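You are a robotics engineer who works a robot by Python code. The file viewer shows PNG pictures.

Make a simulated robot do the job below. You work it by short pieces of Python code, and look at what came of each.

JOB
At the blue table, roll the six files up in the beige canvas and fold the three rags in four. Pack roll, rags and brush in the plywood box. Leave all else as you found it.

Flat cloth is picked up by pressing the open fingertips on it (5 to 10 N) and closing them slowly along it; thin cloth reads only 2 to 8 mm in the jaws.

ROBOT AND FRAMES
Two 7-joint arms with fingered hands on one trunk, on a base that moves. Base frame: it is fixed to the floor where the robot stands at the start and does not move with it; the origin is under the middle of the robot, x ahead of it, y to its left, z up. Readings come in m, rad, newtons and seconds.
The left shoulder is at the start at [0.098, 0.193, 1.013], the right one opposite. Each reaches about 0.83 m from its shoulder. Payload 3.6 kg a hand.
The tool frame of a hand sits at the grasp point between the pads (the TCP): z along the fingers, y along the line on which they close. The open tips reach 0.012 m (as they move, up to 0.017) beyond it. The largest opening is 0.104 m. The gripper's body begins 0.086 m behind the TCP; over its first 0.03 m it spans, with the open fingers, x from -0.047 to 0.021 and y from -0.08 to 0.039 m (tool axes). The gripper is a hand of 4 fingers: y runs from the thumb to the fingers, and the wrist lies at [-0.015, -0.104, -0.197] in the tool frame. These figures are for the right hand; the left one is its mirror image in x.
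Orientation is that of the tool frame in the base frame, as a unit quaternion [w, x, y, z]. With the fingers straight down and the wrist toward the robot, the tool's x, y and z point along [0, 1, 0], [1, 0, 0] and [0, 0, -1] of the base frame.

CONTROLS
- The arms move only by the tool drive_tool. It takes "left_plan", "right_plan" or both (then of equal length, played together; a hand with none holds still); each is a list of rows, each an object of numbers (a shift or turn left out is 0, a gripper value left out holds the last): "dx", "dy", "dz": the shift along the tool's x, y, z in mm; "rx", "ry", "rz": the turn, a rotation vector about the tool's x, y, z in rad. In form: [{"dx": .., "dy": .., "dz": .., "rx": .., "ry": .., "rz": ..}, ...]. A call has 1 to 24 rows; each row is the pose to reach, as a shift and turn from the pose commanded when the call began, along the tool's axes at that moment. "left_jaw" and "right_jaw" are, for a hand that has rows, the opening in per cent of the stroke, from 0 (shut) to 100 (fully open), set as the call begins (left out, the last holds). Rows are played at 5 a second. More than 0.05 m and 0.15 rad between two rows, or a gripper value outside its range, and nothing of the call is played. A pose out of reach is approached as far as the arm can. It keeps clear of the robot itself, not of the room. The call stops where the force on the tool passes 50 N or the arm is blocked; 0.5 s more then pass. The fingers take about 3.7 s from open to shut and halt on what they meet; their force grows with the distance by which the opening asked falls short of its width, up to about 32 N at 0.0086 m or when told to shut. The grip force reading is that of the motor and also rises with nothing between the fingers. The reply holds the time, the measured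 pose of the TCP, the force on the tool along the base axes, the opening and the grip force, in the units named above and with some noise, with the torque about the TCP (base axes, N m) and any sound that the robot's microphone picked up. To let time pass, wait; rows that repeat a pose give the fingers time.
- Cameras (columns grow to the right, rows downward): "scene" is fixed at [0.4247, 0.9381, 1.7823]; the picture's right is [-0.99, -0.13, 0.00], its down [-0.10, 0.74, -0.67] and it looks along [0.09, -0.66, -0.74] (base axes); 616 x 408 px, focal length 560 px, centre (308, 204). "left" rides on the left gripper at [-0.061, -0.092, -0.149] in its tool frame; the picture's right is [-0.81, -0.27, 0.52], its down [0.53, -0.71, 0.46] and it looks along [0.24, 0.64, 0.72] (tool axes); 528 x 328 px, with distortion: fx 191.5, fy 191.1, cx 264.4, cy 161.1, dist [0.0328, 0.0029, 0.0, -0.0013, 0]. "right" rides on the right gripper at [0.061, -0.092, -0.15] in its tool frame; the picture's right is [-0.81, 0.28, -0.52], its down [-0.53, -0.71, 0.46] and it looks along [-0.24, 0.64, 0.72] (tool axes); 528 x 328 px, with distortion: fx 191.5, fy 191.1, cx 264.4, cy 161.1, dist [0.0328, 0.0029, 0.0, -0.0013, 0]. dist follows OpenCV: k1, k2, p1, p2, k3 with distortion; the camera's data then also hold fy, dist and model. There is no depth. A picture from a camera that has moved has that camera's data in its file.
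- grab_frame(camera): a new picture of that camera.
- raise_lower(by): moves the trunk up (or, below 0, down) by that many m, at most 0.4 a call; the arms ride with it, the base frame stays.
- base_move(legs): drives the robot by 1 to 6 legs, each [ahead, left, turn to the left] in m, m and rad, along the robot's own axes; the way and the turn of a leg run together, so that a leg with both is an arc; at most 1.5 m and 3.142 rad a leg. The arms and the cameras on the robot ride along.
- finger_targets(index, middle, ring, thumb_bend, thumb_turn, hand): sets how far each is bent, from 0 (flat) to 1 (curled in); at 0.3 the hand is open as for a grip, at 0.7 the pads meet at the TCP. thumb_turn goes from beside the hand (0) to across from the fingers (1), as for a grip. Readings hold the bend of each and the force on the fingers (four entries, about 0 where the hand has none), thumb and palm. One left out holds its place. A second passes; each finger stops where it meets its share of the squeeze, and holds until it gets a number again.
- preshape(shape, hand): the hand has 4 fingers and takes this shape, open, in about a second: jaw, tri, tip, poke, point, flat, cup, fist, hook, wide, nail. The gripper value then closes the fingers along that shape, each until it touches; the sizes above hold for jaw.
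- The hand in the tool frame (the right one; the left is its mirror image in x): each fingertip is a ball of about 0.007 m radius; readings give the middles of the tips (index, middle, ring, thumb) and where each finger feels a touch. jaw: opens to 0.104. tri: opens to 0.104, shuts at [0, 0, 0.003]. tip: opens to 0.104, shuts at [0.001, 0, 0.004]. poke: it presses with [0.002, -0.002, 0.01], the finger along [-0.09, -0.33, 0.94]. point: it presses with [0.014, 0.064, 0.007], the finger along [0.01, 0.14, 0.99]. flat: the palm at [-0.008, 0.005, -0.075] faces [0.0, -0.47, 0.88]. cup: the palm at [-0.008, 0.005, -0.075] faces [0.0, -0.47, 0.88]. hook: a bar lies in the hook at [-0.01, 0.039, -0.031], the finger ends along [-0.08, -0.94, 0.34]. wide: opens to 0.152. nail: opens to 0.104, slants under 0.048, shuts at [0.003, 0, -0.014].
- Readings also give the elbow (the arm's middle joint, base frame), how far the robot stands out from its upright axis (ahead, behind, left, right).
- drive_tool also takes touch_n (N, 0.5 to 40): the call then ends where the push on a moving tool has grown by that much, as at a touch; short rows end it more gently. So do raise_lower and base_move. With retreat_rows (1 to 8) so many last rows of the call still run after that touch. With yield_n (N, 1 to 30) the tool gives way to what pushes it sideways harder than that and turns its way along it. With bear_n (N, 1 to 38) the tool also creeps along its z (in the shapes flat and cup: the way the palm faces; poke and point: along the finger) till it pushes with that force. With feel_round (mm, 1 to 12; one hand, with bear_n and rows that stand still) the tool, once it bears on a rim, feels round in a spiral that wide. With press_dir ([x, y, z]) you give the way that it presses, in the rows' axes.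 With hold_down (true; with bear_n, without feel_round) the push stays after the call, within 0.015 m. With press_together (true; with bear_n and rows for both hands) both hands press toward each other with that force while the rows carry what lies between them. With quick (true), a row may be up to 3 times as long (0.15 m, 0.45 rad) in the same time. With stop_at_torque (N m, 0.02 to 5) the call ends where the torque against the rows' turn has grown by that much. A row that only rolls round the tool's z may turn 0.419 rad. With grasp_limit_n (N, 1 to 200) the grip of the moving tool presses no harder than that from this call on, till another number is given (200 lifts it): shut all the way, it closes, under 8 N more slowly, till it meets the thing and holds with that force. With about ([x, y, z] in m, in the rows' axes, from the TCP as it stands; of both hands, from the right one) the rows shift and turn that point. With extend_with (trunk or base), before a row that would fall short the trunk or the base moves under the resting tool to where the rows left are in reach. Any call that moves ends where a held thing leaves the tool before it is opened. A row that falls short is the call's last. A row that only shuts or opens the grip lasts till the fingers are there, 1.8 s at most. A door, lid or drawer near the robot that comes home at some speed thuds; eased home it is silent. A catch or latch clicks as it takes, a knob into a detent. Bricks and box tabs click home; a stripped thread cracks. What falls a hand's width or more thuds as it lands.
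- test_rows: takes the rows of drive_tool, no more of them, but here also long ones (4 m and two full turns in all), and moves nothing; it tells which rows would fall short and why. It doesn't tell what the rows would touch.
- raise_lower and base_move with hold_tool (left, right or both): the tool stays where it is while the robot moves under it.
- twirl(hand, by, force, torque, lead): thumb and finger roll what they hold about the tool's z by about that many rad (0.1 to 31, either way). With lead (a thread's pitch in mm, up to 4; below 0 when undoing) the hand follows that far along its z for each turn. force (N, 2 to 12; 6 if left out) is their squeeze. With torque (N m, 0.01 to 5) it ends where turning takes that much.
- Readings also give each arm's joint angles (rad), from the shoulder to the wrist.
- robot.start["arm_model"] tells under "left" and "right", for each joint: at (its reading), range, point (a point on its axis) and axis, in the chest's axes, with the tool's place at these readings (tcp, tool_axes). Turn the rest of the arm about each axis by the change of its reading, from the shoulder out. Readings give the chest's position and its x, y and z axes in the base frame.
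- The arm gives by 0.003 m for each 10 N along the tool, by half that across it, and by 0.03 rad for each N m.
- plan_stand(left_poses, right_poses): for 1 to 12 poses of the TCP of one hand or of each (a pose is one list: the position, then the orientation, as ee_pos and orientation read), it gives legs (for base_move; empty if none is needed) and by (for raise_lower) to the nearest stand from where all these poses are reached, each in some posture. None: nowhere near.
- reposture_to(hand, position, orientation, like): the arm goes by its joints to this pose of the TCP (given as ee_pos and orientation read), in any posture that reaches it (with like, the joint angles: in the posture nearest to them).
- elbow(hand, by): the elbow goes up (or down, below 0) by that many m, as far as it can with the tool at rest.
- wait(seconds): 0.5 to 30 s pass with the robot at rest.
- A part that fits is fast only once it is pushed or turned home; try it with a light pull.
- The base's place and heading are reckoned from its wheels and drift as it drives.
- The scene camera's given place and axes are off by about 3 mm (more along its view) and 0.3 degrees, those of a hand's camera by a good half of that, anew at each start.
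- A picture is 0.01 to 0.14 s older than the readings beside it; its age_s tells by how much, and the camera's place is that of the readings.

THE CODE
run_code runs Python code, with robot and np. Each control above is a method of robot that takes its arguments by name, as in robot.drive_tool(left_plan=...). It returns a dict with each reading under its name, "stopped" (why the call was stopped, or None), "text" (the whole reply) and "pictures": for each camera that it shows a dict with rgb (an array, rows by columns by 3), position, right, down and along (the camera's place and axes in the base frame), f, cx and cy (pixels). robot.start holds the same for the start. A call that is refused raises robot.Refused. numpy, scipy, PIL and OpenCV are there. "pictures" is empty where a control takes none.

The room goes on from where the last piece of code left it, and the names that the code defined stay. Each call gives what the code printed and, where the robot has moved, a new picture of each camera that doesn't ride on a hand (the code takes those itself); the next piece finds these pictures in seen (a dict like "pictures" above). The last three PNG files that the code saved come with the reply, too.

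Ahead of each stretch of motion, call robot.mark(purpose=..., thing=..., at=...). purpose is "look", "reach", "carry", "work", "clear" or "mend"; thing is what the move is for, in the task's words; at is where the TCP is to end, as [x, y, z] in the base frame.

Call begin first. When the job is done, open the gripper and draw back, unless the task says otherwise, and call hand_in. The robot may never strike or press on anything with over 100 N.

Request:
begin()

```text
The code runs in /workdir/runs/start0.
t: 0.0
left_ee_pos: [0.3732, 0.4686, 1.0267]
left_orientation: [0.0, 0.707, 0.707, 0.0]
left_ft_force: [0.0, 0.0, 0.0]
left_wrist_torque: [0.0, 0.0, 0.0]
left_grip_width: 0.1036
left_grip_force: 0.1
left_shape: jaw
left_bend: [0.3, 0.3, 0.3, 0.3, 0.97]
left_finger forces: [0.1, 0.0, 0.0, 0.0, 0.1, 0.0]
left_fingertips: [[-0.0063, 0.0582, 0.0036], [0.0105, 0.0591, 0.004], [0.0278, 0.0604, 0.0], [0.0001, -0.0589, 0.0026]]
left_joint angles: [-0.616, 1.398, 2.075, 1.895, 1.679, -1.71, 0.175]
left_elbow: [0.067, 0.504, 1.018]
right_ee_pos: [0.4202, 0.0106, 1.0472]
right_orientation: [0.0, 0.707, 0.707, 0.0]
right_ft_force: [0.0, 0.0, 0.0]
right_wrist_torque: [0.0, 0.0, 0.0]
right_grip_width: 0.1036
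right_grip_force: 0.1
right_shape: jaw
right_bend: [0.3, 0.3, 0.3, 0.3, 0.97]
right_finger forces: [0.0, 0.1, 0.0, 0.0, 0.0, 0.0]
right_fingertips: [[0.0055, 0.0583, 0.003], [-0.0108, 0.0593, 0.0038], [-0.0281, 0.0594, -0.0004], [-0.0001, -0.0594, 0.0019]]
right_joint angles: [2.791, 0.389, -1.309, 2.019, -1.534, 1.81, -1.517]
right_elbow: [0.346, -0.285, 1.18]
trunk travel left (down, up): [-0.24, 0.296]
robot x, y, heading: [0.0026, 0.0005, 0.002]
stands out: [0.5, 0.29, 0.58, 0.35]
chest position: [0.0824, -0.0, 1.0247]
chest axes: [[0.7958, 0.0, -0.6056], [0.0, 1.0, 0.0], [0.6056, 0.0, 0.7958]]
at 0 s; pictures: scene
```

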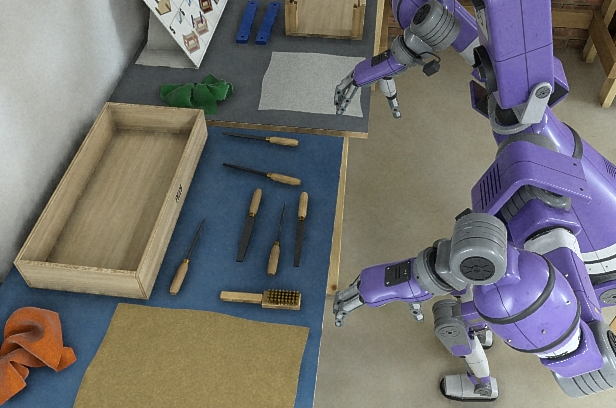

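```python
import numpy as np, cv2
from PIL import Image
print(robot.start.keys())
print({k:(v if k!='rgb' else v.shape) for k,v in robot.start['pictures']['scene'].items()})
def save(p,name,s=2):
    im=Image.fromarray(p['rgb']); im=im.resize((im.width*s,im.height*s),Image.LANCZOS); im.save(name)
P={}
for c in ['scene','left','right']:
    r=robot.grab_frame(camera=c)
    P[c]=r['pictures'][c]
    print({k:(v if k!='rgb' else v.shape) for k,v in P[c].items()})
    save(P[c],c+'.png',3 if c=='scene' else 2)
print(robot.start['arm_model'])
print([m for m in dir(robot) if not m.startswith('_')])
```

```text
dict_keys(['stopped', 'text', 't', 'left_ee_pos', 'left_orientation', 'left_ft_force', 'left_wrist_torque', 'left_grip_width', 'left_grip_force', 'left_shape', 'left_bend', 'left_finger forces', 'left_fingertips', 'left_joint angles', 'left_elbow', 'right_ee_pos', 'right_orientation', 'right_ft_force', 'right_wrist_torque', 'right_grip_width', 'right_grip_force', 'right_shape', 'right_bend', 'right_finger forces', 'right_fingertips', 'right_joint angles', 'right_elbow', 'trunk travel left (down, up)', 'robot x, y, heading', 'stands out', 'chest position', 'chest axes', 'pictures', 'arm_model'])
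{'position': array([0.4247, 0.9381, 1.7823]), 'right': array([-0.9914, -0.1308,  0.    ]), 'down': array([-0.0973,  0.7381, -0.6676]), 'along': array([ 0.0873, -0.6619, -0.7445]), 'f': 560.5, 'cx': 308.0, 'cy': 204.0, 'age_s': 0.034, 'rgb': (408, 616, 3)}
{'position': array([0.4247, 0.9381, 1.7823]), 'right': array([-0.9914, -0.1308,  0.    ]), 'down': array([-0.0973,  0.7381, -0.6676]), 'along': array([ 0.0873, -0.6619, -0.7445]), 'f': 560.5, 'cx': 308.0, 'cy': 204.0, 'age_s': 0.034, 'rgb': (408, 616, 3)}
{'position': array([0.2817, 0.4073, 1.1756]), 'right': array([-0.2749, -0.8102, -0.5176]), 'down': array([-0.7127,  0.5331, -0.4558]), 'along': array([ 0.6453,  0.2436, -0.7241]), 'f': 191.5, 'cx': 264.4, 'cy': 161.1, 'fy': 191.1, 'dist': array([ 0.0328,  0.0029,  0.    , -0.0013,  0.    ]), 'model': 'radial', 'age_s': 0.021, 'rgb': (328, 528, 3)}
{'position': array([0.328 , 0.0713, 1.1958]), 'right': array([ 0.274 , -0.8111,  0.5167]), 'down': array([-0.7138, -0.5316, -0.456 ]), 'along': array([ 0.6446, -0.244 , -0.7246]), 'f': 191.5, 'cx': 264.4, 'cy': 161.1, 'fy': 191.1, 'dist': array([ 0.0328,  0.0029,  0.    , -0.0013,  0.    ]), 'model': 'radial', 'age_s': 0.022, 'rgb': (328, 528, 3)}
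{'left': {'at': [-0.6168, 1.39749, 2.07607, 1.89595, 1.67953, -1.71025, 0.17488], 'range': [[-1.15192, 2.96706], [-0.40143, 2.56563], [-2.56563, 2.56563], [0.03491, 2.51327], [-2.86234, 2.86234], [-2.00713, 2.00713], [-3.00197, 3.00197]], 'point': [[0.02, 0.1246, 0.0], [0.02, 0.1926, 0.0], [0.0107, 0.2848, -0.0132], [-0.0081, 0.5043, -0.0152], [0.0021, 0.5171, 0.08], [0.0276, 0.4835, 0.2713], [0.0805, 0.4835, 0.2564]], 'axis': [[0.0, -1.0, 0.0], [0.8158, 0.0, -0.5784], [0.0998, -0.985, 0.1407], [0.9896, 0.0835, -0.1172], [-0.1301, 0.1717, -0.9765], [-0.0464, -0.9849, -0.1669], [-0.9627, -0.0005, 0.2706]], 'slides': [False, False, False, False, False, False, False], 'tcp': [0.2302, 0.4686, 0.1777], 'tool_axes': [[-0.0007, 1.0, -0.0005], [0.7955, 0.0009, 0.606], [0.606, 0.0, -0.7955]]}, 'right': {'at': [2.79061, 0.38973, -1.30882, 2.01865, -1.53362, 1.8106, -1.51721], 'range': [[-1.15192, 2.96706], [-0.40143, 2.56563], [-2.56563, 2.56563], [0.03491, 2.51327], [-2.86234, 2.86234], [-2.00713, 2.00713], [-3.00197, 3.00197]], 'point': [[0.02, -0.1246, 0.0], [0.02, -0.1926, 0.0], [0.0498, -0.2282, 0.0813], [0.1158, -0.2851, 0.2837], [0.1003, -0.1944, 0.3133], [0.0527, -0.0045, 0.3162], [0.1056, -0.0045, 0.3013]], 'axis': [[0.0, -1.0, 0.0], [0.9391, 0.0, -0.3438], [0.318, -0.38, 0.8686], [-0.9409, -0.2395, 0.2396], [-0.2431, 0.9699, 0.0148], [-0.2708, -0.0532, -0.9612], [0.9625, 0.0005, -0.2712]], 'slides': [False, False, False, False, False, False, False], 'tcp': [0.2552, 0.0106, 0.2225], 'tool_axes': [[-0.0004, 1.0, 0.0004], [0.7959, 0.0001, 0.6055], [0.6055, 0.0005, -0.7959]]}}
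['Refused', 'start']
at 0 s; pictures: scene.png, left.png, right.png
```

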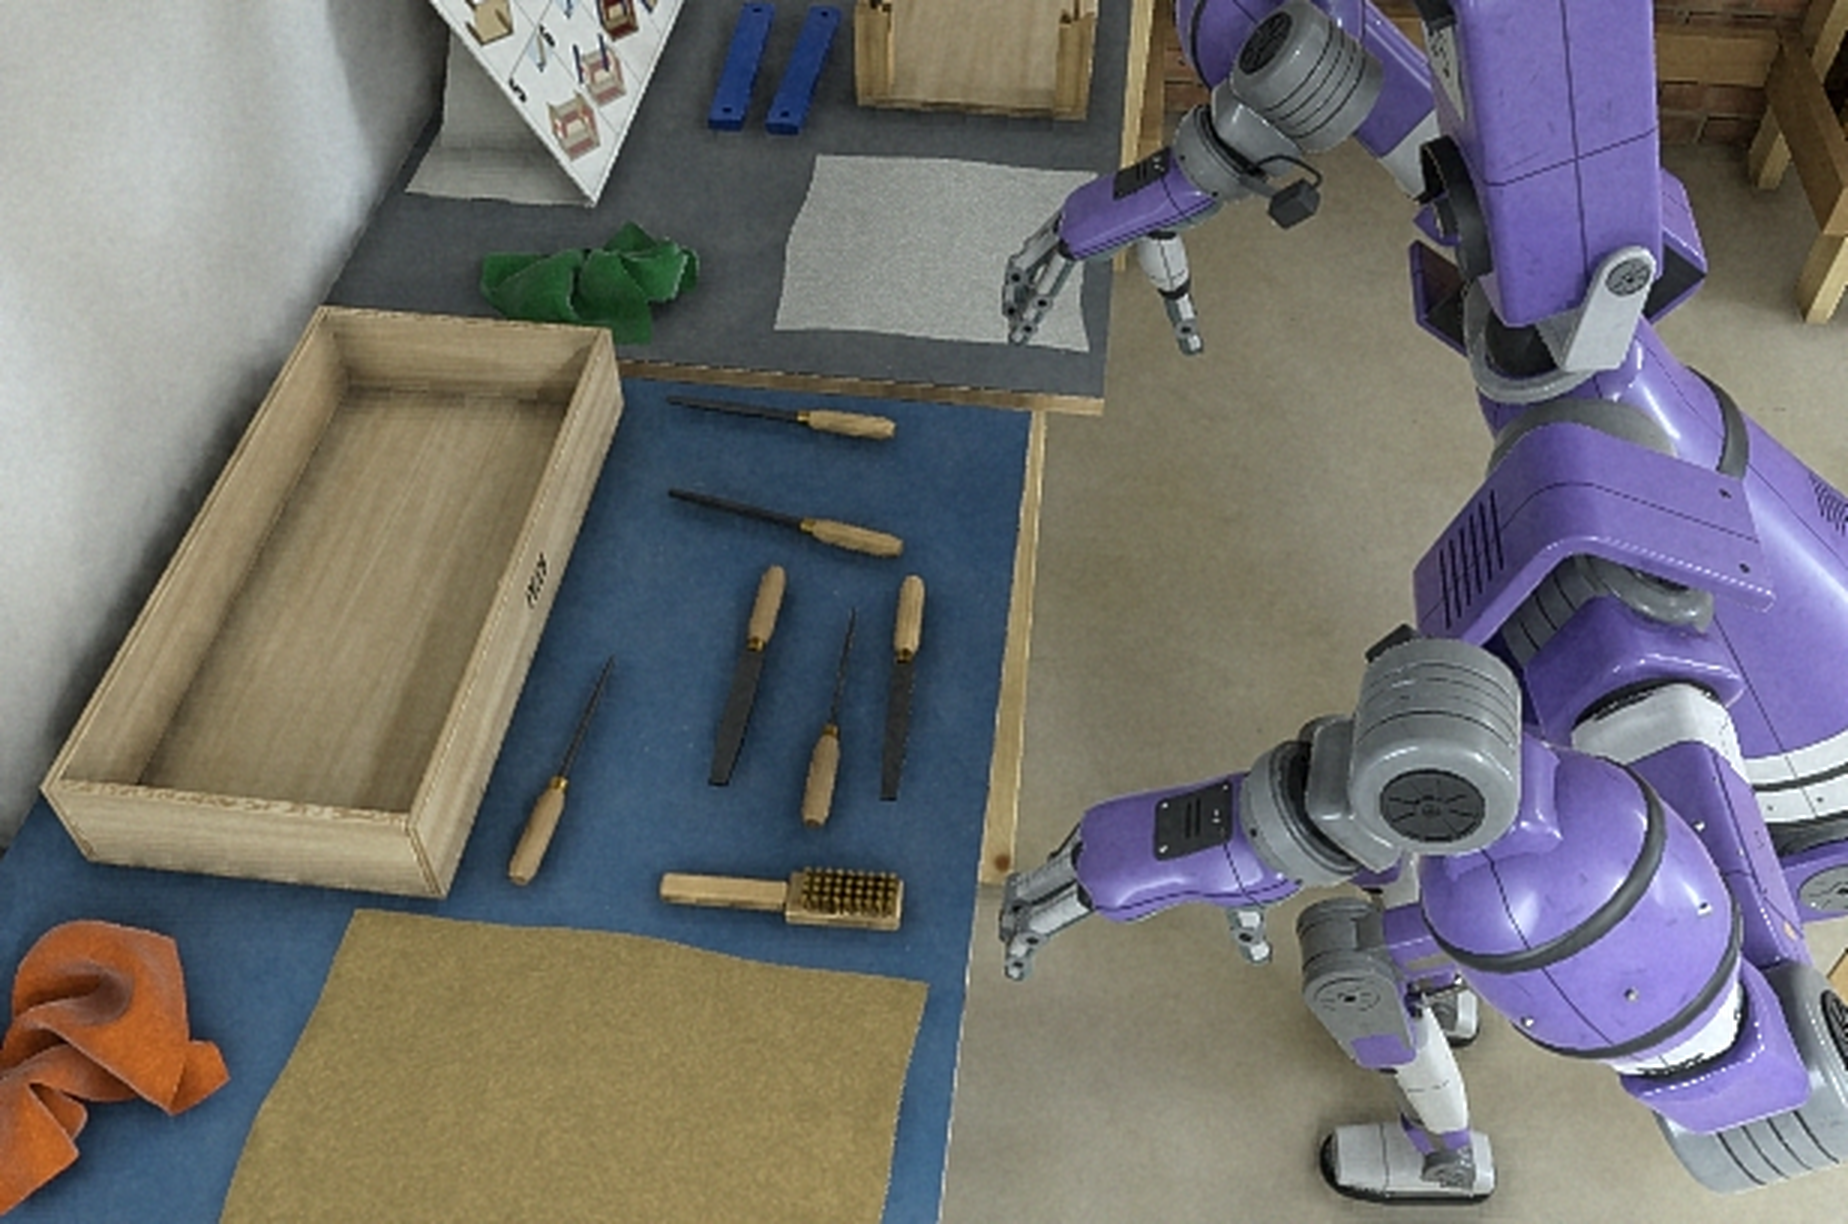

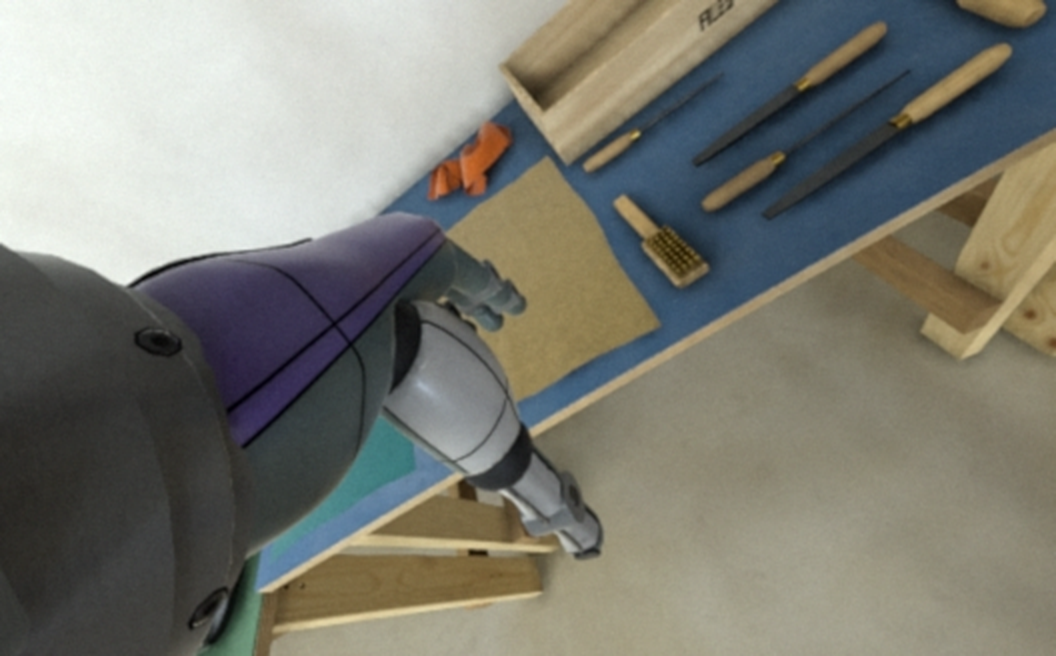

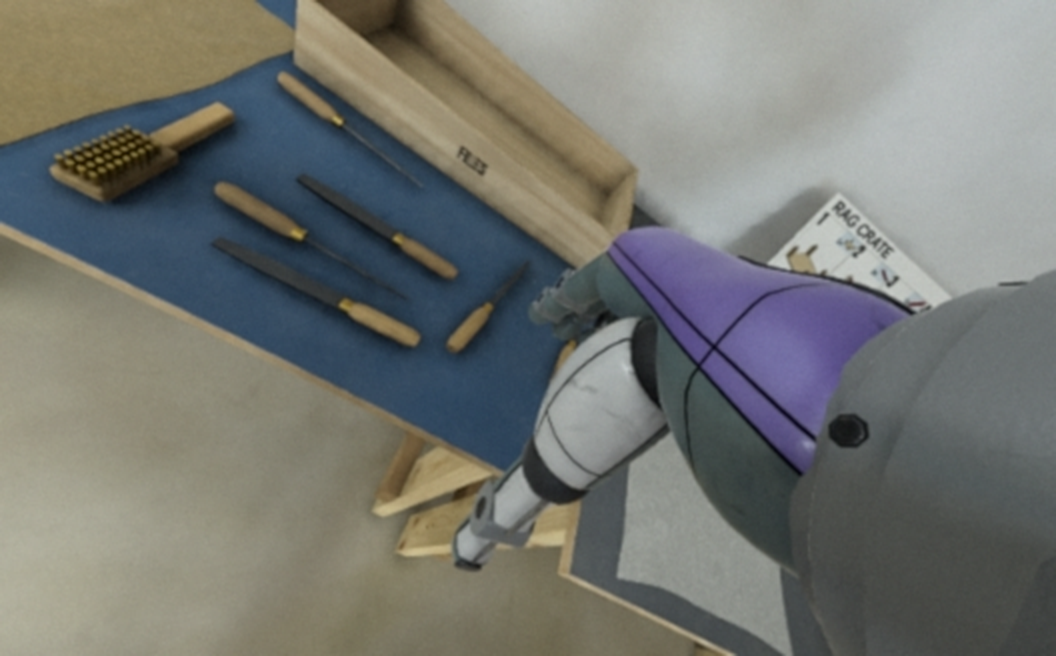

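```python
def ray(p,u,v):
    if 'dist' in p:
        K=np.array([[p['f'],0,p['cx']],[0,p['fy'],p['cy']],[0,0,1]])
        xy=cv2.undistortPointsIter(np.array([[[u,v]]],float),K,np.array(p['dist']),None,None,(3,100,1e-9))[0,0]
    else: xy=np.array([(u-p['cx'])/p['f'],(v-p['cy'])/p['f']])
    d=xy[0]*np.array(p['right'])+xy[1]*np.array(p['down'])+np.array(p['along'])
    return np.array(p['position']),d/np.linalg.norm(d)
def onz(p,u,v,z):
    o,d=ray(p,u,v); return o+d*(z-o[2])/d[2]
def tri(obs):
    A=np.zeros((3,3));b=np.zeros(3);R=[]
    for p,u,v in obs:
        o,d=ray(p,u,v);M=np.eye(3)-np.outer(d,d);A+=M;b+=M@o;R.append((o,M))
    x=np.linalg.solve(A,b); return x,[round(float(np.linalg.norm(M@(x-o))),4) for o,M in R]
def proj(p,X):
    X=np.atleast_2d(X)-np.array(p['position'])
    x=X@np.array(p['right']);y=X@np.array(p['down']);z=X@np.array(p['along'])
    a=x/z;b=y/z
    if 'dist' in p:
        k1,k2,p1,p2,k3=p['dist'];r2=a*a+b*b;k=1+k1*r2+k2*r2*r2+k3*r2**3
        a,b=a*k+2*p1*a*b+p2*(r2+2*a*a), b*k+p1*(r2+2*b*b)+2*p2*a*b
        return np.c_[a*p['f']+p['cx'],b*p['fy']+p['cy']],z
    return np.c_[a*p['f']+p['cx'],b*p['f']+p['cy']],z
np.set_printoptions(precision=4,suppress=True,linewidth=150)
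S,L,R_=P['scene'],P['left'],P['right']
def q3(u,v): return (u+.5)/3-.5,(v+.5)/3-.5
def q2(u,v): return (u+.5)/2-.5,(v+.5)/2-.5
print('canvas near right',tri([(S,*q3(927,983)),(L,*q2(660,326))]))
print('canvas far right',tri([(S,*q3(357,909)),(L,*q2(547,156))]))
print('file tip flat',tri([(S,*q3(888,799)),(L,*q2(766,216)),(R_,*q2(214,243))]))
print('file tip flat2',tri([(S,*q3(718,784)),(L,*q2(695,162)),(R_,*q2(298,178))]))
print('box bottom near left',tri([(S,*q3(445,897)),(L,*q2(567,165)),(R_,*q2(295,63))]))
print('box top near left',tri([(S,*q3(415,820)),(L,*q2(546,113))]))
print('box top far left',tri([(S,*q3(42,790)),(L,*q2(500,67))]))
print('box top far right',tri([(S,*q3(320,307)),(R_,*q2(637,168))]))
```

```text
canvas near right (array([0.4955, 0.3973, 0.8194]), [0.0013, 0.0013])
canvas far right (array([0.8758, 0.3938, 0.8261]), [0.003, 0.003])
file tip flat (array([0.5387, 0.2565, 0.8197]), [0.0027, 0.005, 0.0052])
file tip flat2 (array([0.6593, 0.2604, 0.8221]), [0.0029, 0.0061, 0.0053])
box bottom near left (array([0.8224, 0.3757, 0.8213]), [0.0018, 0.0046, 0.0033])
box top near left (array([0.8264, 0.368 , 0.9053]), [0.0055, 0.0055])
box top far left (array([1.071 , 0.3779, 0.905 ]), [0.0044, 0.0044])
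box top far right (array([ 1.077 , -0.1201,  0.9014]), [0.0007, 0.0007])
at 0 s; pictures: none, as the robot has not moved
```

```python
from PIL import ImageDraw
def ortho(p,x0,x1,y0,y1,z=0.82,res=0.001,grid=0.1,name=None):
    # picture: up = +x, left = +y
    xs=np.arange(x1,x0,-res);ys=np.arange(y1,y0,-res)
    X,Y=np.meshgrid(xs,ys,indexing='ij')
    uv,d=proj(p,np.c_[X.ravel(),Y.ravel(),np.full(X.size,z)])
    uv[d<0.01]=-100
    im=cv2.remap(np.ascontiguousarray(p['rgb']),uv[:,0].reshape(X.shape).astype(np.float32),uv[:,1].reshape(X.shape).astype(np.float32),cv2.INTER_CUBIC)
    im=Image.fromarray(im)
    if grid:
        dr=ImageDraw.Draw(im,'RGBA')
        for gx in np.arange(np.ceil(x0/grid-1e-6)*grid,x1,grid):
            r=(x1-gx)/res; dr.line([(0,r),(im.width,r)],fill=(255,255,255,70)); dr.text((2,r-11),'%.2f'%gx,fill=(255,255,0,255))
        for gy in np.arange(np.ceil(y0/grid-1e-6)*grid,y1,grid):
            c=(y1-gy)/res; dr.line([(c,0),(c,im.height)],fill=(255,255,255,70)); dr.text((c+2,2),'%.2f'%gy,fill=(255,255,0,255))
    if name: im.save(name)
    return im
ortho(S,0.3,1.2,-0.5,0.8,name='o1.png',res=0.0008)
ortho(L,0.3,1.3,-0.3,2.2,name='o2.png',res=0.0015)
```

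```text
at 0 s; pictures: o1.png, o2.png
```

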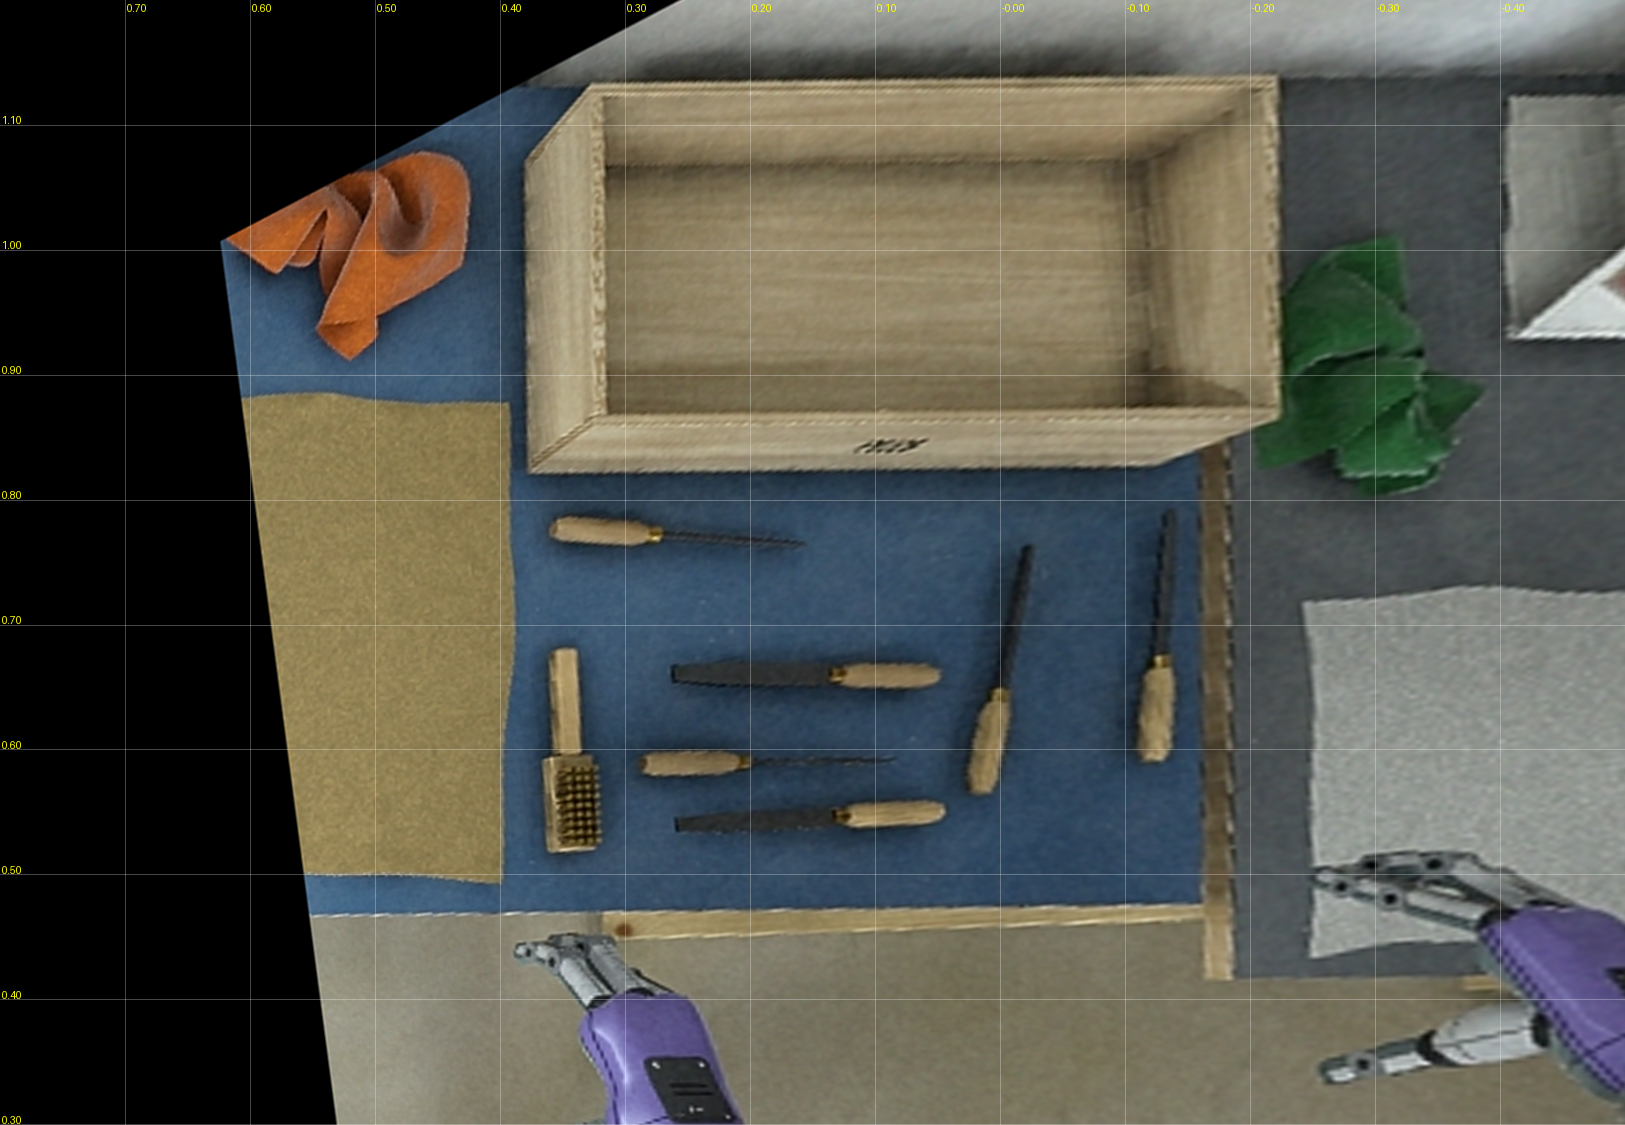

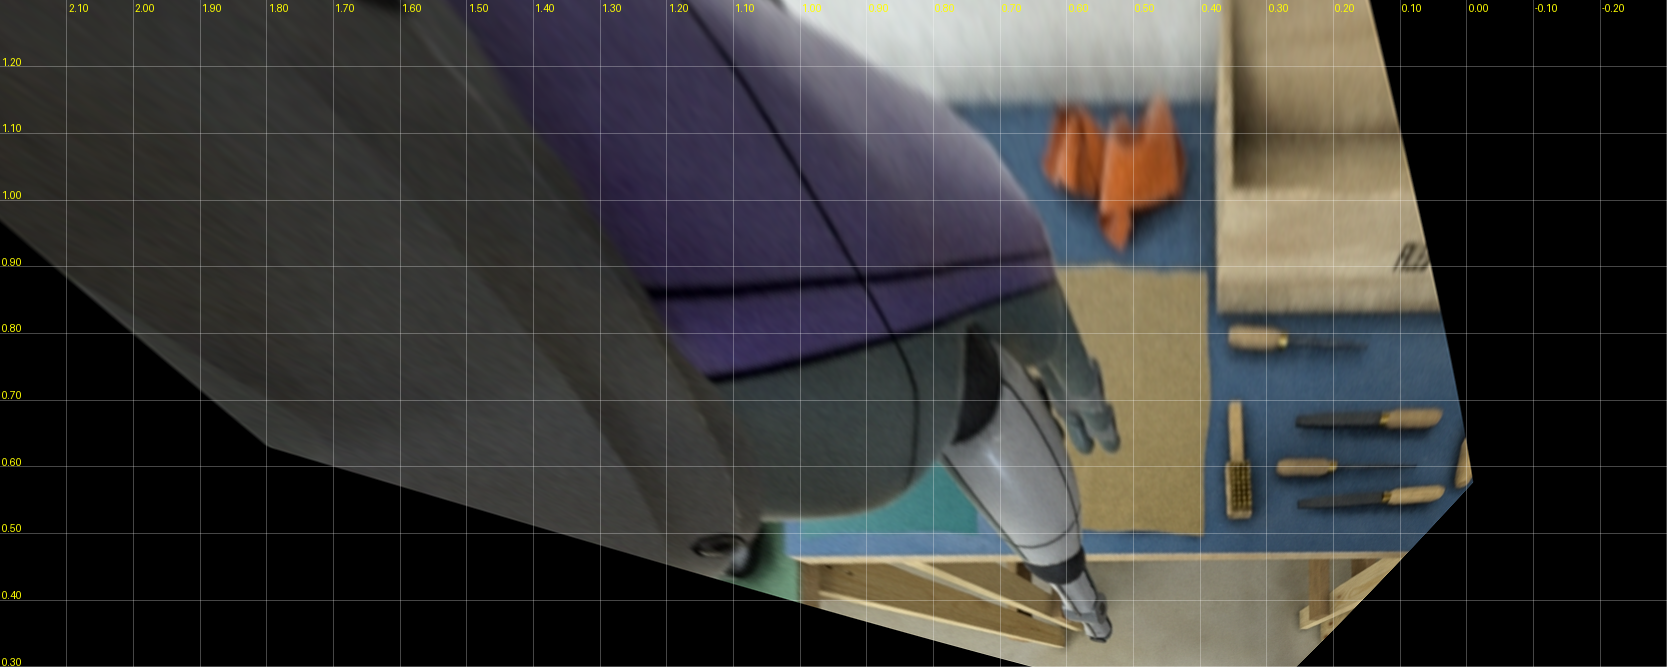

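```python
from scipy.spatial.transform import Rotation as Rot, Slerp
from scipy.optimize import least_squares
AM=robot.start['arm_model']
def q2R(q): return Rot.from_quat([q[1],q[2],q[3],q[0]]).as_matrix()
def R2q(R):
    q=Rot.from_matrix(R).as_quat(); return [float(q[3]),float(q[0]),float(q[1]),float(q[2])]
R0=np.array([[0,1,0],[1,0,0],[0,0,-1.]]).T
def ori(yaw=0,pitch=0,roll=0):
    # degrees; yaw about base z; pitch>0: fingers swing forward/up (away from the wrist); roll about the hand's ahead axis
    return (Rot.from_euler('z',yaw,degrees=True)*Rot.from_euler('y',-pitch,degrees=True)*Rot.from_euler('x',roll,degrees=True)).as_matrix()@R0
def fk(h,q,full=False):
    m=AM[h];R=np.eye(3);t=np.zeros(3);pts=[]
    for i in range(7):
        a=np.array(m['axis'][i]);a=a/np.linalg.norm(a);p=np.array(m['point'][i])
        pts.append(R@p+t)
        Ri=Rot.from_rotvec(a*(q[i]-m['at'][i])).as_matrix()
        t=R@(p-Ri@p)+t;R=R@Ri
    T=R@np.array(m['tcp'])+t;Rt=R@np.array(m['tool_axes']).T
    return (T,Rt,pts) if full else (T,Rt)
def ik(h,pos,R,q0,chest,w=0.002):
    cp,cR=chest;pl=cR.T@(np.array(pos)-cp);Rl=cR.T@R
    rg=np.array(AM[h]['range']);q0=np.clip(q0,rg[:,0]+.021,rg[:,1]-.021)
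    def f(q):
        T,Rt=fk(h,q);return np.r_[T-pl,0.2*Rot.from_matrix(Rt@Rl.T).as_rotvec(),w*(q-q0)]
    s=least_squares(f,q0,bounds=(rg[:,0]+.02,rg[:,1]-.02),max_nfev=60)
    return s.x,np.linalg.norm(s.fun[:6])
last=robot.start
def chest(r=None):
    r=r or last; return np.array(r['chest position']),np.array(r['chest axes']).T
for h in ['left','right']:
    T,Rt=fk(h,last[h+'_joint angles']);cp,cR=chest();print(cp+cR@T,last[h+'_ee_pos'])
# average a few scene frames to cut grain
def avg(cam,n=6):
    ps=[robot.grab_frame(camera=cam)['pictures'][cam] for i in range(n)]
    p=dict(ps[-1]);p['rgb']=np.mean([q['rgb'].astype(float) for q in ps],0).round().astype(np.uint8);return p
S0=avg('scene',8)
ortho(S0,0.48,0.85,-0.2,0.42,z=0.83,res=0.0004,grid=0.05,name='o1.png')
```

```text
[0.3735 0.4688 1.0267] [0.3732, 0.4686, 1.0267]
[0.4201 0.0109 1.0472] [0.4202, 0.0106, 1.0472]
at 0 s; pictures: o1.png
```

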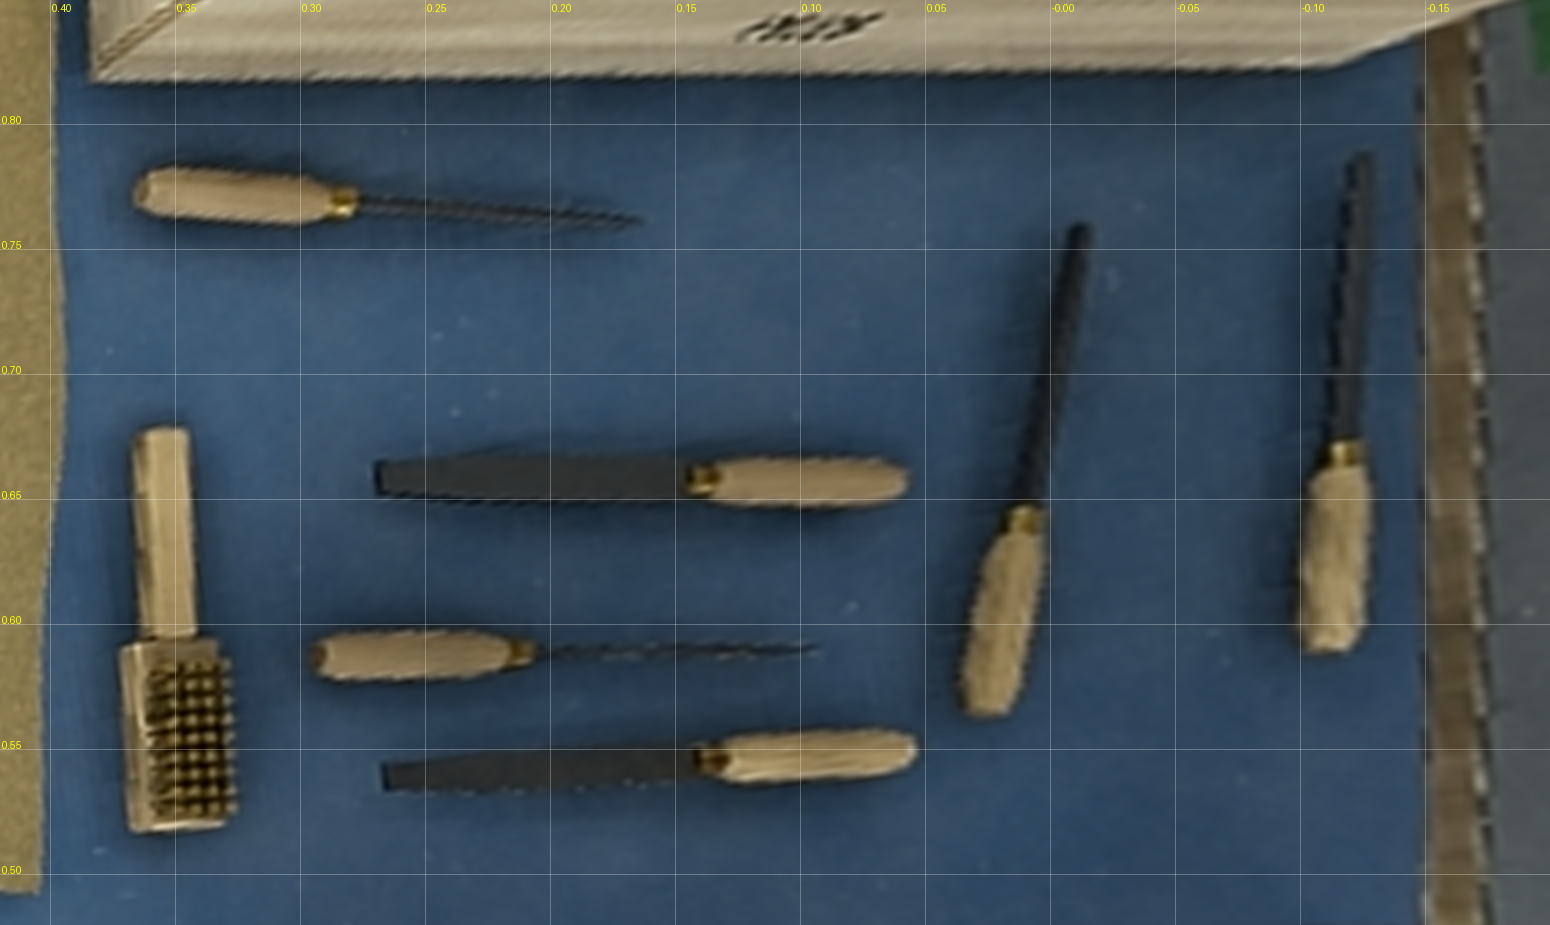

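```python
def pose7(p,R): return [float(x) for x in p]+R2q(R)
def chest_at(bx,by,th=0,r=None):
    r=r or last; cp,cR=chest(r);x,y,t=r['robot x, y, heading']
    Rz=Rot.from_euler('z',th-t).as_matrix()
    return Rz@(cp-np.array([x,y,0]))+np.array([bx,by,0]),Rz@cR
def margin(h,q):
    rg=np.array(AM[h]['range']);return np.minimum(q-rg[:,0],rg[:,1]-q)
def elbow_of(h,q,ch): return ch[0]+ch[1]@fk(h,q,True)[2][3]
rng=np.random.default_rng(0)
def sols(h,p,R,ch,n=25):
    rg=np.array(AM[h]['range']);out=[]
    for i in range(n):
        q0=rng.uniform(rg[:,0],rg[:,1]);q,e=ik(h,p,R,q0,ch,w=1e-4)
        if e<0.002: out.append((margin(h,q).min(),q))
    out.sort(key=lambda a:-a[0]);return out
ch=chest_at(0.12,0.35)
for nm,h,p,R in [('F+90','right',(0.63,-0.115,0.84),ori(90)),('F-90','right',(0.63,-0.115,0.84),ori(-90)),('E+90','right',(0.61,0.016,0.84),ori(80)),('E-90','right',(0.61,0.016,0.84),ori(-100)),('B','right',(0.657,0.11,0.84),ori(0)),('put','right',(0.6,0.47,0.84),ori(0)),('putL','right',(0.6,0.6,0.84),ori(0)),('A','left',(0.77,0.31,0.84),ori(0)),('C','left',(0.588,0.24,0.84),ori(0)),('put','left',(0.6,0.6,0.84),ori(0))]:
    q,e=ik(h,p,R,np.array(last[h+'_joint angles']),ch)
    print(nm,h,'near cur',q.round(2),round(e,4),'elbow',elbow_of(h,q,ch).round(2))
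    for m,q in sols(h,p,R,ch,14)[:3]: print('     ',round(m,2),q.round(2),elbow_of(h,q,ch).round(2))
```

```text
F+90 right near cur [ 2.94  1.32 -2.55  2.09 -2.25  0.76 -2.98] 0.2381 elbow [ 0.3  -0.14  1.06]
      0.37 [-0.46  2.11  0.73  0.84 -0.49  1.63  1.21] [ 0.38 -0.1   1.07]
      0.34 [-0.54  2.07  0.91  0.84 -0.61  1.66  1.26] [ 0.38 -0.11  1.06]
      0.33 [-0.34  2.23  0.29  0.84 -0.17  1.58  1.06] [ 0.4  -0.08  1.1 ]
F-90 right near cur [ 2.43  1.21 -1.75  1.73 -2.08  1.87 -1.15] 0.0 elbow [ 0.35 -0.13  1.04]
      0.3 [-0.32  2.    0.87  1.73  1.22 -1.71  2.07] [ 0.35 -0.12  1.08]
      0.25 [-0.42  1.97  1.    1.73  1.17 -1.75  2.05] [ 0.35 -0.12  1.07]
      0.23 [ 2.74  1.16 -2.16  1.73  1.18 -1.75  2.05] [ 0.35 -0.12  1.07]
E+90 right near cur [ 2.95  1.27 -2.42  2.26 -1.96  0.83 -2.98] 0.1565 elbow [ 0.31 -0.14  1.07]
      0.64 [-0.19  1.93  0.69  1.59 -0.7   1.18  1.8 ] [ 0.32 -0.13  1.08]
      0.48 [ 1.7   1.25 -0.82  1.59  1.99 -1.53 -1.08] [ 0.33 -0.13  0.97]
      0.03 [2.94 0.12 2.43 1.59 1.03 1.41 0.57] [0.46 0.1  1.2 ]
E-90 right near cur [ 2.58  0.95 -1.95  1.88 -1.73  1.99 -0.56] 0.0 elbow [ 0.41 -0.08  1.07]
      0.18 [ 2.79  0.87 -2.24  1.88 -1.62  1.83 -0.54] [ 0.41 -0.07  1.11]
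      0.17 [ 2.78  0.88 -2.23  1.88  1.52 -1.84  2.6 ] [ 0.41 -0.07  1.11]
      0.05 [ 2.62  0.94 -2.    1.88 -1.71  1.96 -0.55] [ 0.41 -0.08  1.08]
B right near cur [ 2.37  1.18 -1.66  2.12 -2.04  1.22 -2.1 ] 0.0 elbow [ 0.36 -0.12  1.03]
      0.39 [ 1.57  1.01 -0.68  2.12  0.93 -1.58  0.82] [ 0.37 -0.1   0.92]
      0.39 [ 2.06  1.17 -1.3   2.12  1.06 -1.33  0.97] [ 0.36 -0.12  1.  ]
      0.39 [ 2.36  1.18 -1.65  2.12  1.1  -1.22  1.04] [ 0.36 -0.12  1.03]
put right near cur [ 2.44  0.05 -1.69  1.84 -2.02  1.56 -1.32] 0.0 elbow [0.52 0.17 1.08]
      0.44 [ 2.49  0.04 -1.73  1.84 -1.98  1.51 -1.3 ] [0.52 0.17 1.09]
      0.41 [ 2.55  0.03 -1.79  1.84  1.2  -1.45  1.87] [0.51 0.17 1.11]
      0.32 [ 2.65  0.01 -1.87  1.84 -1.87  1.35 -1.24] [0.5  0.18 1.13]
putL right near cur [ 2.46 -0.38 -1.71  1.3  -1.94  1.49 -1.42] 0.0 elbow [0.49 0.3  1.07]
      0.03 [ 2.28 -0.37 -1.55  1.3   0.98 -1.65  1.64] [0.5  0.3  1.03]
      0.03 [ 2.35 -0.37 -1.61  1.3   1.07 -1.59  1.68] [0.49 0.3  1.05]
      0.03 [ 2.18 -0.38 -1.45  1.3   0.84 -1.73  1.57] [0.5 0.3 1. ]
A left near cur [-0.92  2.55  1.57  1.8   0.91 -1.08  1.34] 0.0821 elbow [0.49 0.69 1.01]
      0.61 [ 2.29  0.21 -1.6   1.38  1.04 -1.34  1.24] [0.53 0.58 1.03]
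      0.49 [ 2.47  0.19 -1.86  1.38 -1.91  1.16 -1.81] [0.52 0.57 1.08]
      0.39 [ 1.95  0.13 -1.08  1.38  0.62 -1.62  0.99] [0.52 0.56 0.94]
C left near cur [-0.89  2.55  1.57  2.26  0.91 -1.27  1.71] 0.1006 elbow [0.49 0.69 1.02]
      0.43 [ 2.54  0.07 -1.76  1.92  1.19 -1.49  1.9 ] [0.52 0.53 1.1 ]
      0.36 [ 2.61  0.05 -1.83  1.92 -1.91  1.42 -1.22] [0.51 0.53 1.12]
      0.08 [ 2.05  0.06 -1.35  1.92 -2.33  1.93 -1.52] [0.53 0.53 0.97]
put left near cur [-1.05  1.8   1.8   2.34  1.08 -1.32  1.04] 0.0001 elbow [0.32 0.84 1.01]
      0.18 [-0.24  1.84  0.91  2.34 -2.02  1.13 -2.  ] [0.31 0.84 1.07]
      0.18 [-0.45  1.81  1.15  2.34  1.11 -1.19  1.11] [0.31 0.84 1.05]
      0.18 [ 0.14  2.01  0.45  2.34 -2.01  0.93 -1.89] [0.31 0.82 1.13]
at 0 s; pictures: none, as the robot has not moved
```

```python
cmd={h:(np.array(last[h+'_ee_pos']),q2R(last[h+'_orientation'])) for h in ['left','right']}
def row_of(base,p,R):
    p0,Rb=base;d=Rb.T@(np.array(p)-p0)*1000;rv=Rot.from_matrix(Rb.T@R).as_rotvec()
    return dict(dx=float(d[0]),dy=float(d[1]),dz=float(d[2]),rx=float(rv[0]),ry=float(rv[1]),rz=float(rv[2]))
for nm,p,R in [('F+90',(0.635,-0.115,0.838),ori(86)),('E+80',(0.61,0.016,0.838),ori(79))]:
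    r=robot.test_rows(right_plan=[row_of(cmd['right'],np.array(p)+[0,0,.08],R),row_of(cmd['right'],p,R)])
    print(nm,r['text'][:700])
    q,e=ik('right',p,R,np.array(last['right_joint angles']),chest());print(q.round(2),e)
for b in [(0.1,0.4),(0.13,0.45),(0.15,0.5)]:
    ch=chest_at(*b);print(b)
    for nm,h,p,R in [('F-90','right',(0.635,-0.115,0.84),ori(-94)),('E-90','right',(0.61,0.016,0.84),ori(-101)),('D','right',(0.547,0.11,0.84),ori(0)),('put','right',(0.75,0.47,0.84),ori(0)),('putL','right',(0.72,0.6,0.84),ori(0)),('A','left',(0.77,0.31,0.84),ori(0)),('C','left',(0.588,0.24,0.84),ori(0)),('put','left',(0.72,0.6,0.84),ori(0))]:
        q,e=ik(h,p,R,np.array([2.5,0.4,-1.7,1.9,-1.8,1.4,-1.5]) if h=='right' else np.array([2.4,0.4,-1.6,1.8,1.1,-1.4,1.4]),ch)
        print('  ',nm,h,q.round(2),round(e,4),round(margin(h,q).min(),2))
r=robot.plan_stand(left_poses=[pose7((0.77,0.31,0.84),ori()),pose7((0.588,0.24,0.84),ori()),pose7((0.72,0.6,0.84),ori())],right_poses=[pose7((0.635,-0.115,0.84),ori(-94)),pose7((0.547,0.11,0.84),ori()),pose7((0.75,0.47,0.84),ori()),pose7((0.72,0.6,0.84),ori())])
print(r)
```

```text
F+90 right hand would fall short: row 1, 2 (row 1: joint 7 at its end (1 is at the shoulder); short by 0.107 m and 0.576 rad; another posture of the arm reaches the last pose; with extend_with the robot looks for a place from which the rows are in reach)
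right fingertips at the last pose, as now bent (base frame): [[0.633, -0.057, 0.835], [0.65, -0.057, 0.834], [0.667, -0.058, 0.838], [0.631, -0.174, 0.836]]
[ 2.87  0.56 -2.55  1.86 -1.77  0.13 -2.98] 0.11194893313051164
E+80 right hand would fall short: row 1, 2 (row 1: joint 7 at its end (1 is at the shoulder); short by 0.06 m and 0.367 rad; another posture of the arm reaches the last pose; with extend_with the robot looks for a place from which the rows are in reach)
right fingertips at the last pose, as now bent (base frame): [[0.615, 0.074, 0.835], [0.632, 0.072, 0.834], [0.649, 0.069, 0.838], [0.599, -0.042, 0.836]]
[ 2.62  0.45 -2.09  1.73 -1.57  0.49 -2.98] 0.07059991523474657
(0.1, 0.4)
   F-90 right [ 2.52  1.15 -1.91  1.47 -2.05  1.75 -1.24] 0.0 0.26
   E-90 right [ 2.54  1.01 -1.92  1.75 -1.84  1.97 -0.74] 0.0 0.04
   D right [ 2.48  1.54 -1.73  2.4  -2.    1.22 -2.2 ] 0.0 0.11
   put right [ 2.42  0.1  -1.79  1.29 -1.95  1.21 -1.83] 0.0 0.5
   putL right [ 2.4  -0.31 -1.78  0.9  -1.9   1.26 -1.83] 0.0001 0.09
   A left [ 2.31  0.02 -1.64  1.11  1.09 -1.27  1.19] 0.0 0.42
   C left [ 2.37 -0.06 -1.63  1.68  1.08 -1.6   1.75] 0.0 0.34
   put left [ 2.34  0.91 -1.65  1.79  1.12 -1.18  0.99] 0.0 0.62
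(0.13, 0.45)
   F-90 right [ 2.52  1.28 -1.88  1.48 -2.11  1.71 -1.36] 0.0 0.29
   E-90 right [ 2.54  1.18 -1.88  1.83 -1.93  1.98 -0.85] 0.0 0.03
   D right [ 2.46  1.75 -1.68  2.4  -1.92  1.18 -2.43] 0.0001 0.11
   put right [ 2.45  0.29 -1.8   1.57 -1.99  1.24 -1.74] 0.0 0.51
   putL right [ 2.45 -0.09 -1.78  1.32 -1.95  1.31 -1.65] 0.0 0.31
   A left [ 2.32 -0.1  -1.64  1.1   1.08 -1.33  1.28] 0.0 0.3
   C left [ 2.38 -0.23 -1.62  1.57  1.1  -1.63  1.8 ] 0.0 0.17
   put left [ 2.36  0.84 -1.66  1.93  1.07 -1.27  1.18] 0.0 0.59
(0.15, 0.5)
   F-90 right [ 2.51  1.35 -1.86  1.4  -2.15  1.64 -1.49] 0.0 0.36
   E-90 right [ 2.52  1.32 -1.84  1.82 -2.02  1.96 -0.99] 0.0 0.05
   D right [ 2.46  1.91 -1.66  2.33 -1.81  1.14 -2.67] 0.0001 0.18
   put right [ 2.47  0.46 -1.81  1.76 -2.02  1.25 -1.73] 0.0 0.49
   putL right [ 2.47  0.09 -1.78  1.58 -1.98  1.34 -1.56] 0.0 0.49
   A left [ 2.32 -0.25 -1.64  0.97  1.08 -1.34  1.3 ] 0.0001 0.15
   C left [ 2.33 -0.38 -1.57  1.42  1.04 -1.67  1.78] 0.0042 0.02
   put left [ 2.36  0.73 -1.66  1.98  1.04 -1.35  1.33] 0.0 0.53
{'stopped': None, 'text': 'legs: [[0.3, 0.45, 0.0]]\nby: 0.2', 'legs': [[0.3, 0.45, 0.0]], 'by': 0.2, 'pictures': {}}
at 0 s; pictures: scene
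```

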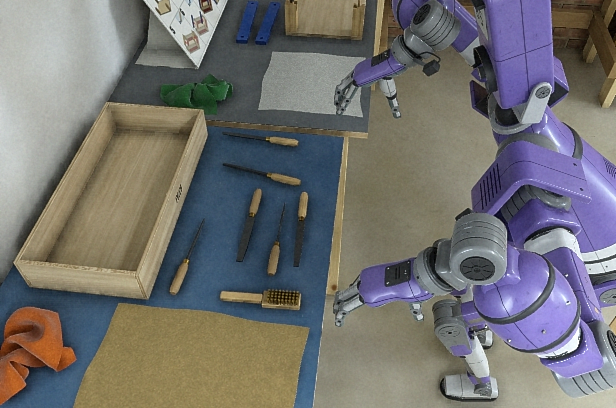

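```python
def jpath(h,q0,q1,ch):
    for s in np.linspace(0,1,9):
        q=q0+(q1-q0)*s;T,Rt,pts=fk(h,q,True)
        print('  tcp',(ch[0]+ch[1]@T).round(2),'z',(ch[1]@Rt[:,2]).round(2),'wrist',(ch[0]+ch[1]@pts[5]).round(2),'elbow',(ch[0]+ch[1]@pts[3]).round(2))
ch=chest()
q0=np.array(last['right_joint angles'])
for seed in [[2.3,0.4,-1.5,1.5,1.6,-1.2,-0.5],[2.0,0.4,-1.2,1.5,1.6,-1.2,-0.5],[2.6,0.4,-1.9,1.5,1.6,-1.2,-0.5]]:
    q1,e=ik('right',(0.605,0.018,0.95),ori(79),np.array(seed),ch);print(q1.round(2),e);jpath('right',q0,q1,ch)
q0=np.array(last['left_joint angles']);ch=chest_at(0.12,0.42)
q1,e=ik('left',(0.59,0.30,0.97),ori(0),np.array([2.4,0.2,-1.6,1.8,1.1,-1.4,1.4]),ch);print(q1.round(2),e);jpath('left',q0,q1,ch)
```

```text
[ 2.34  0.35 -1.31  1.19  1.88 -1.33 -0.51] 2.0799479041272614e-05
  tcp [0.42 0.01 1.05] z [ 0.  0. -1.] wrist [ 0.32 -0.    1.24] elbow [ 0.35 -0.28  1.18]
  tcp [0.34 0.1  1.05] z [-0.5   0.37 -0.78] wrist [ 0.35 -0.01  1.25] elbow [ 0.36 -0.28  1.17]
  tcp [0.3  0.16 1.14] z [-0.74  0.65 -0.18] wrist [ 0.39 -0.01  1.25] elbow [ 0.36 -0.28  1.15]
  tcp [0.35 0.19 1.26] z [-0.48  0.73  0.48] wrist [ 0.43 -0.02  1.24] elbow [ 0.37 -0.28  1.14]
  tcp [0.49 0.18 1.33] z [0.16 0.59 0.79] wrist [ 0.47 -0.03  1.23] elbow [ 0.38 -0.28  1.12]
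  tcp [0.64 0.13 1.29] z [0.78 0.33 0.52] wrist [ 0.5  -0.04  1.22] elbow [ 0.39 -0.28  1.11]
  tcp [0.72 0.07 1.17] z [ 0.99  0.11 -0.14] wrist [ 0.54 -0.05  1.2 ] elbow [ 0.39 -0.28  1.09]
  tcp [0.7  0.04 1.03] z [ 0.65  0.01 -0.76] wrist [ 0.57 -0.07  1.17] elbow [ 0.39 -0.28  1.07]
  tcp [0.61 0.02 0.95] z [ 0.  0. -1.] wrist [ 0.6  -0.09  1.15] elbow [ 0.4  -0.27  1.06]
[ 2.24  0.32 -1.12  1.19  1.73 -1.43 -0.49] 2.152668649802109e-05
  tcp [0.42 0.01 1.05] z [ 0.  0. -1.] wrist [ 0.32 -0.    1.24] elbow [ 0.35 -0.28  1.18]
  tcp [0.34 0.1  1.05] z [-0.5   0.39 -0.78] wrist [ 0.35 -0.01  1.25] elbow [ 0.36 -0.28  1.16]
  tcp [0.3  0.17 1.15] z [-0.74  0.65 -0.16] wrist [ 0.39 -0.01  1.25] elbow [ 0.37 -0.28  1.15]
  tcp [0.35 0.19 1.28] z [-0.49  0.7   0.53] wrist [ 0.42 -0.02  1.25] elbow [ 0.38 -0.28  1.13]
  tcp [0.49 0.17 1.35] z [0.16 0.53 0.84] wrist [ 0.46 -0.03  1.24] elbow [ 0.38 -0.27  1.11]
  tcp [0.64 0.11 1.31] z [0.79 0.26 0.56] wrist [ 0.5  -0.04  1.22] elbow [ 0.39 -0.27  1.09]
  tcp [0.72 0.07 1.18] z [ 0.99  0.07 -0.12] wrist [ 0.54 -0.05  1.2 ] elbow [ 0.4  -0.27  1.07]
  tcp [0.7  0.04 1.03] z [ 0.65  0.01 -0.76] wrist [ 0.57 -0.07  1.18] elbow [ 0.4  -0.27  1.05]
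  tcp [0.61 0.02 0.95] z [ 0.  0. -1.] wrist [ 0.6  -0.09  1.15] elbow [ 0.4  -0.27  1.03]
[ 2.47  0.37 -1.54  1.19  2.08 -1.21 -0.57] 2.4721250947209413e-05
  tcp [0.42 0.01 1.05] z [ 0.  0. -1.] wrist [ 0.32 -0.    1.24] elbow [ 0.35 -0.28  1.18]
  tcp [0.34 0.09 1.04] z [-0.51  0.34 -0.79] wrist [ 0.35 -0.    1.24] elbow [ 0.35 -0.28  1.17]
  tcp [0.3  0.16 1.12] z [-0.75  0.63 -0.2 ] wrist [ 0.39 -0.01  1.24] elbow [ 0.36 -0.28  1.16]
  tcp [0.35 0.2  1.23] z [-0.48  0.76  0.44] wrist [ 0.43 -0.01  1.23] elbow [ 0.37 -0.28  1.15]
  tcp [0.49 0.19 1.3 ] z [0.16 0.66 0.73] wrist [ 0.47 -0.02  1.22] elbow [ 0.37 -0.28  1.14]
  tcp [0.63 0.14 1.26] z [0.78 0.4  0.48] wrist [ 0.51 -0.04  1.21] elbow [ 0.38 -0.28  1.12]
  tcp [0.72 0.08 1.15] z [ 0.98  0.14 -0.16] wrist [ 0.54 -0.05  1.19] elbow [ 0.38 -0.28  1.11]
  tcp [0.7  0.04 1.02] z [ 0.64  0.   -0.77] wrist [ 0.57 -0.07  1.17] elbow [ 0.39 -0.28  1.1 ]
  tcp [0.61 0.02 0.95] z [ 0. -0. -1.] wrist [ 0.6  -0.09  1.15] elbow [ 0.39 -0.28  1.09]
[ 2.62  0.06 -1.45  1.75  1.34 -1.71  1.66] 1.2900138670677089e-05
  tcp [0.49 0.89 1.03] z [ 0. -0. -1.] wrist [0.39 0.9  1.22] elbow [0.19 0.92 1.02]
  tcp [0.47 0.92 0.97] z [ 0.01 -0.27 -0.96] wrist [0.36 0.95 1.16] elbow [0.16 0.92 0.96]
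  tcp [0.49 0.9  0.9 ] z [ 0.05 -0.56 -0.83] wrist [0.38 0.98 1.08] elbow [0.17 0.9  0.89]
  tcp [0.55 0.82 0.86] z [ 0.   -0.78 -0.62] wrist [0.45 0.95 1.  ] elbow [0.23 0.87 0.83]
  tcp [0.61 0.69 0.87] z [-0.16 -0.87 -0.46] wrist [0.55 0.86 0.99] elbow [0.32 0.83 0.81]
  tcp [0.64 0.54 0.92] z [-0.36 -0.81 -0.46] wrist [0.62 0.72 1.04] elbow [0.42 0.78 0.84]
  tcp [0.62 0.4  0.97] z [-0.46 -0.62 -0.64] wrist [0.62 0.56 1.13] elbow [0.5  0.72 0.92]
  tcp [0.58 0.32 0.98] z [-0.34 -0.33 -0.88] wrist [0.55 0.41 1.18] elbow [0.53 0.66 1.03]
  tcp [0.59 0.3  0.97] z [ 0. -0. -1.] wrist [0.49 0.31 1.17] elbow [0.5  0.6  1.14]
at 0 s; pictures: none, as the robot has not moved
```

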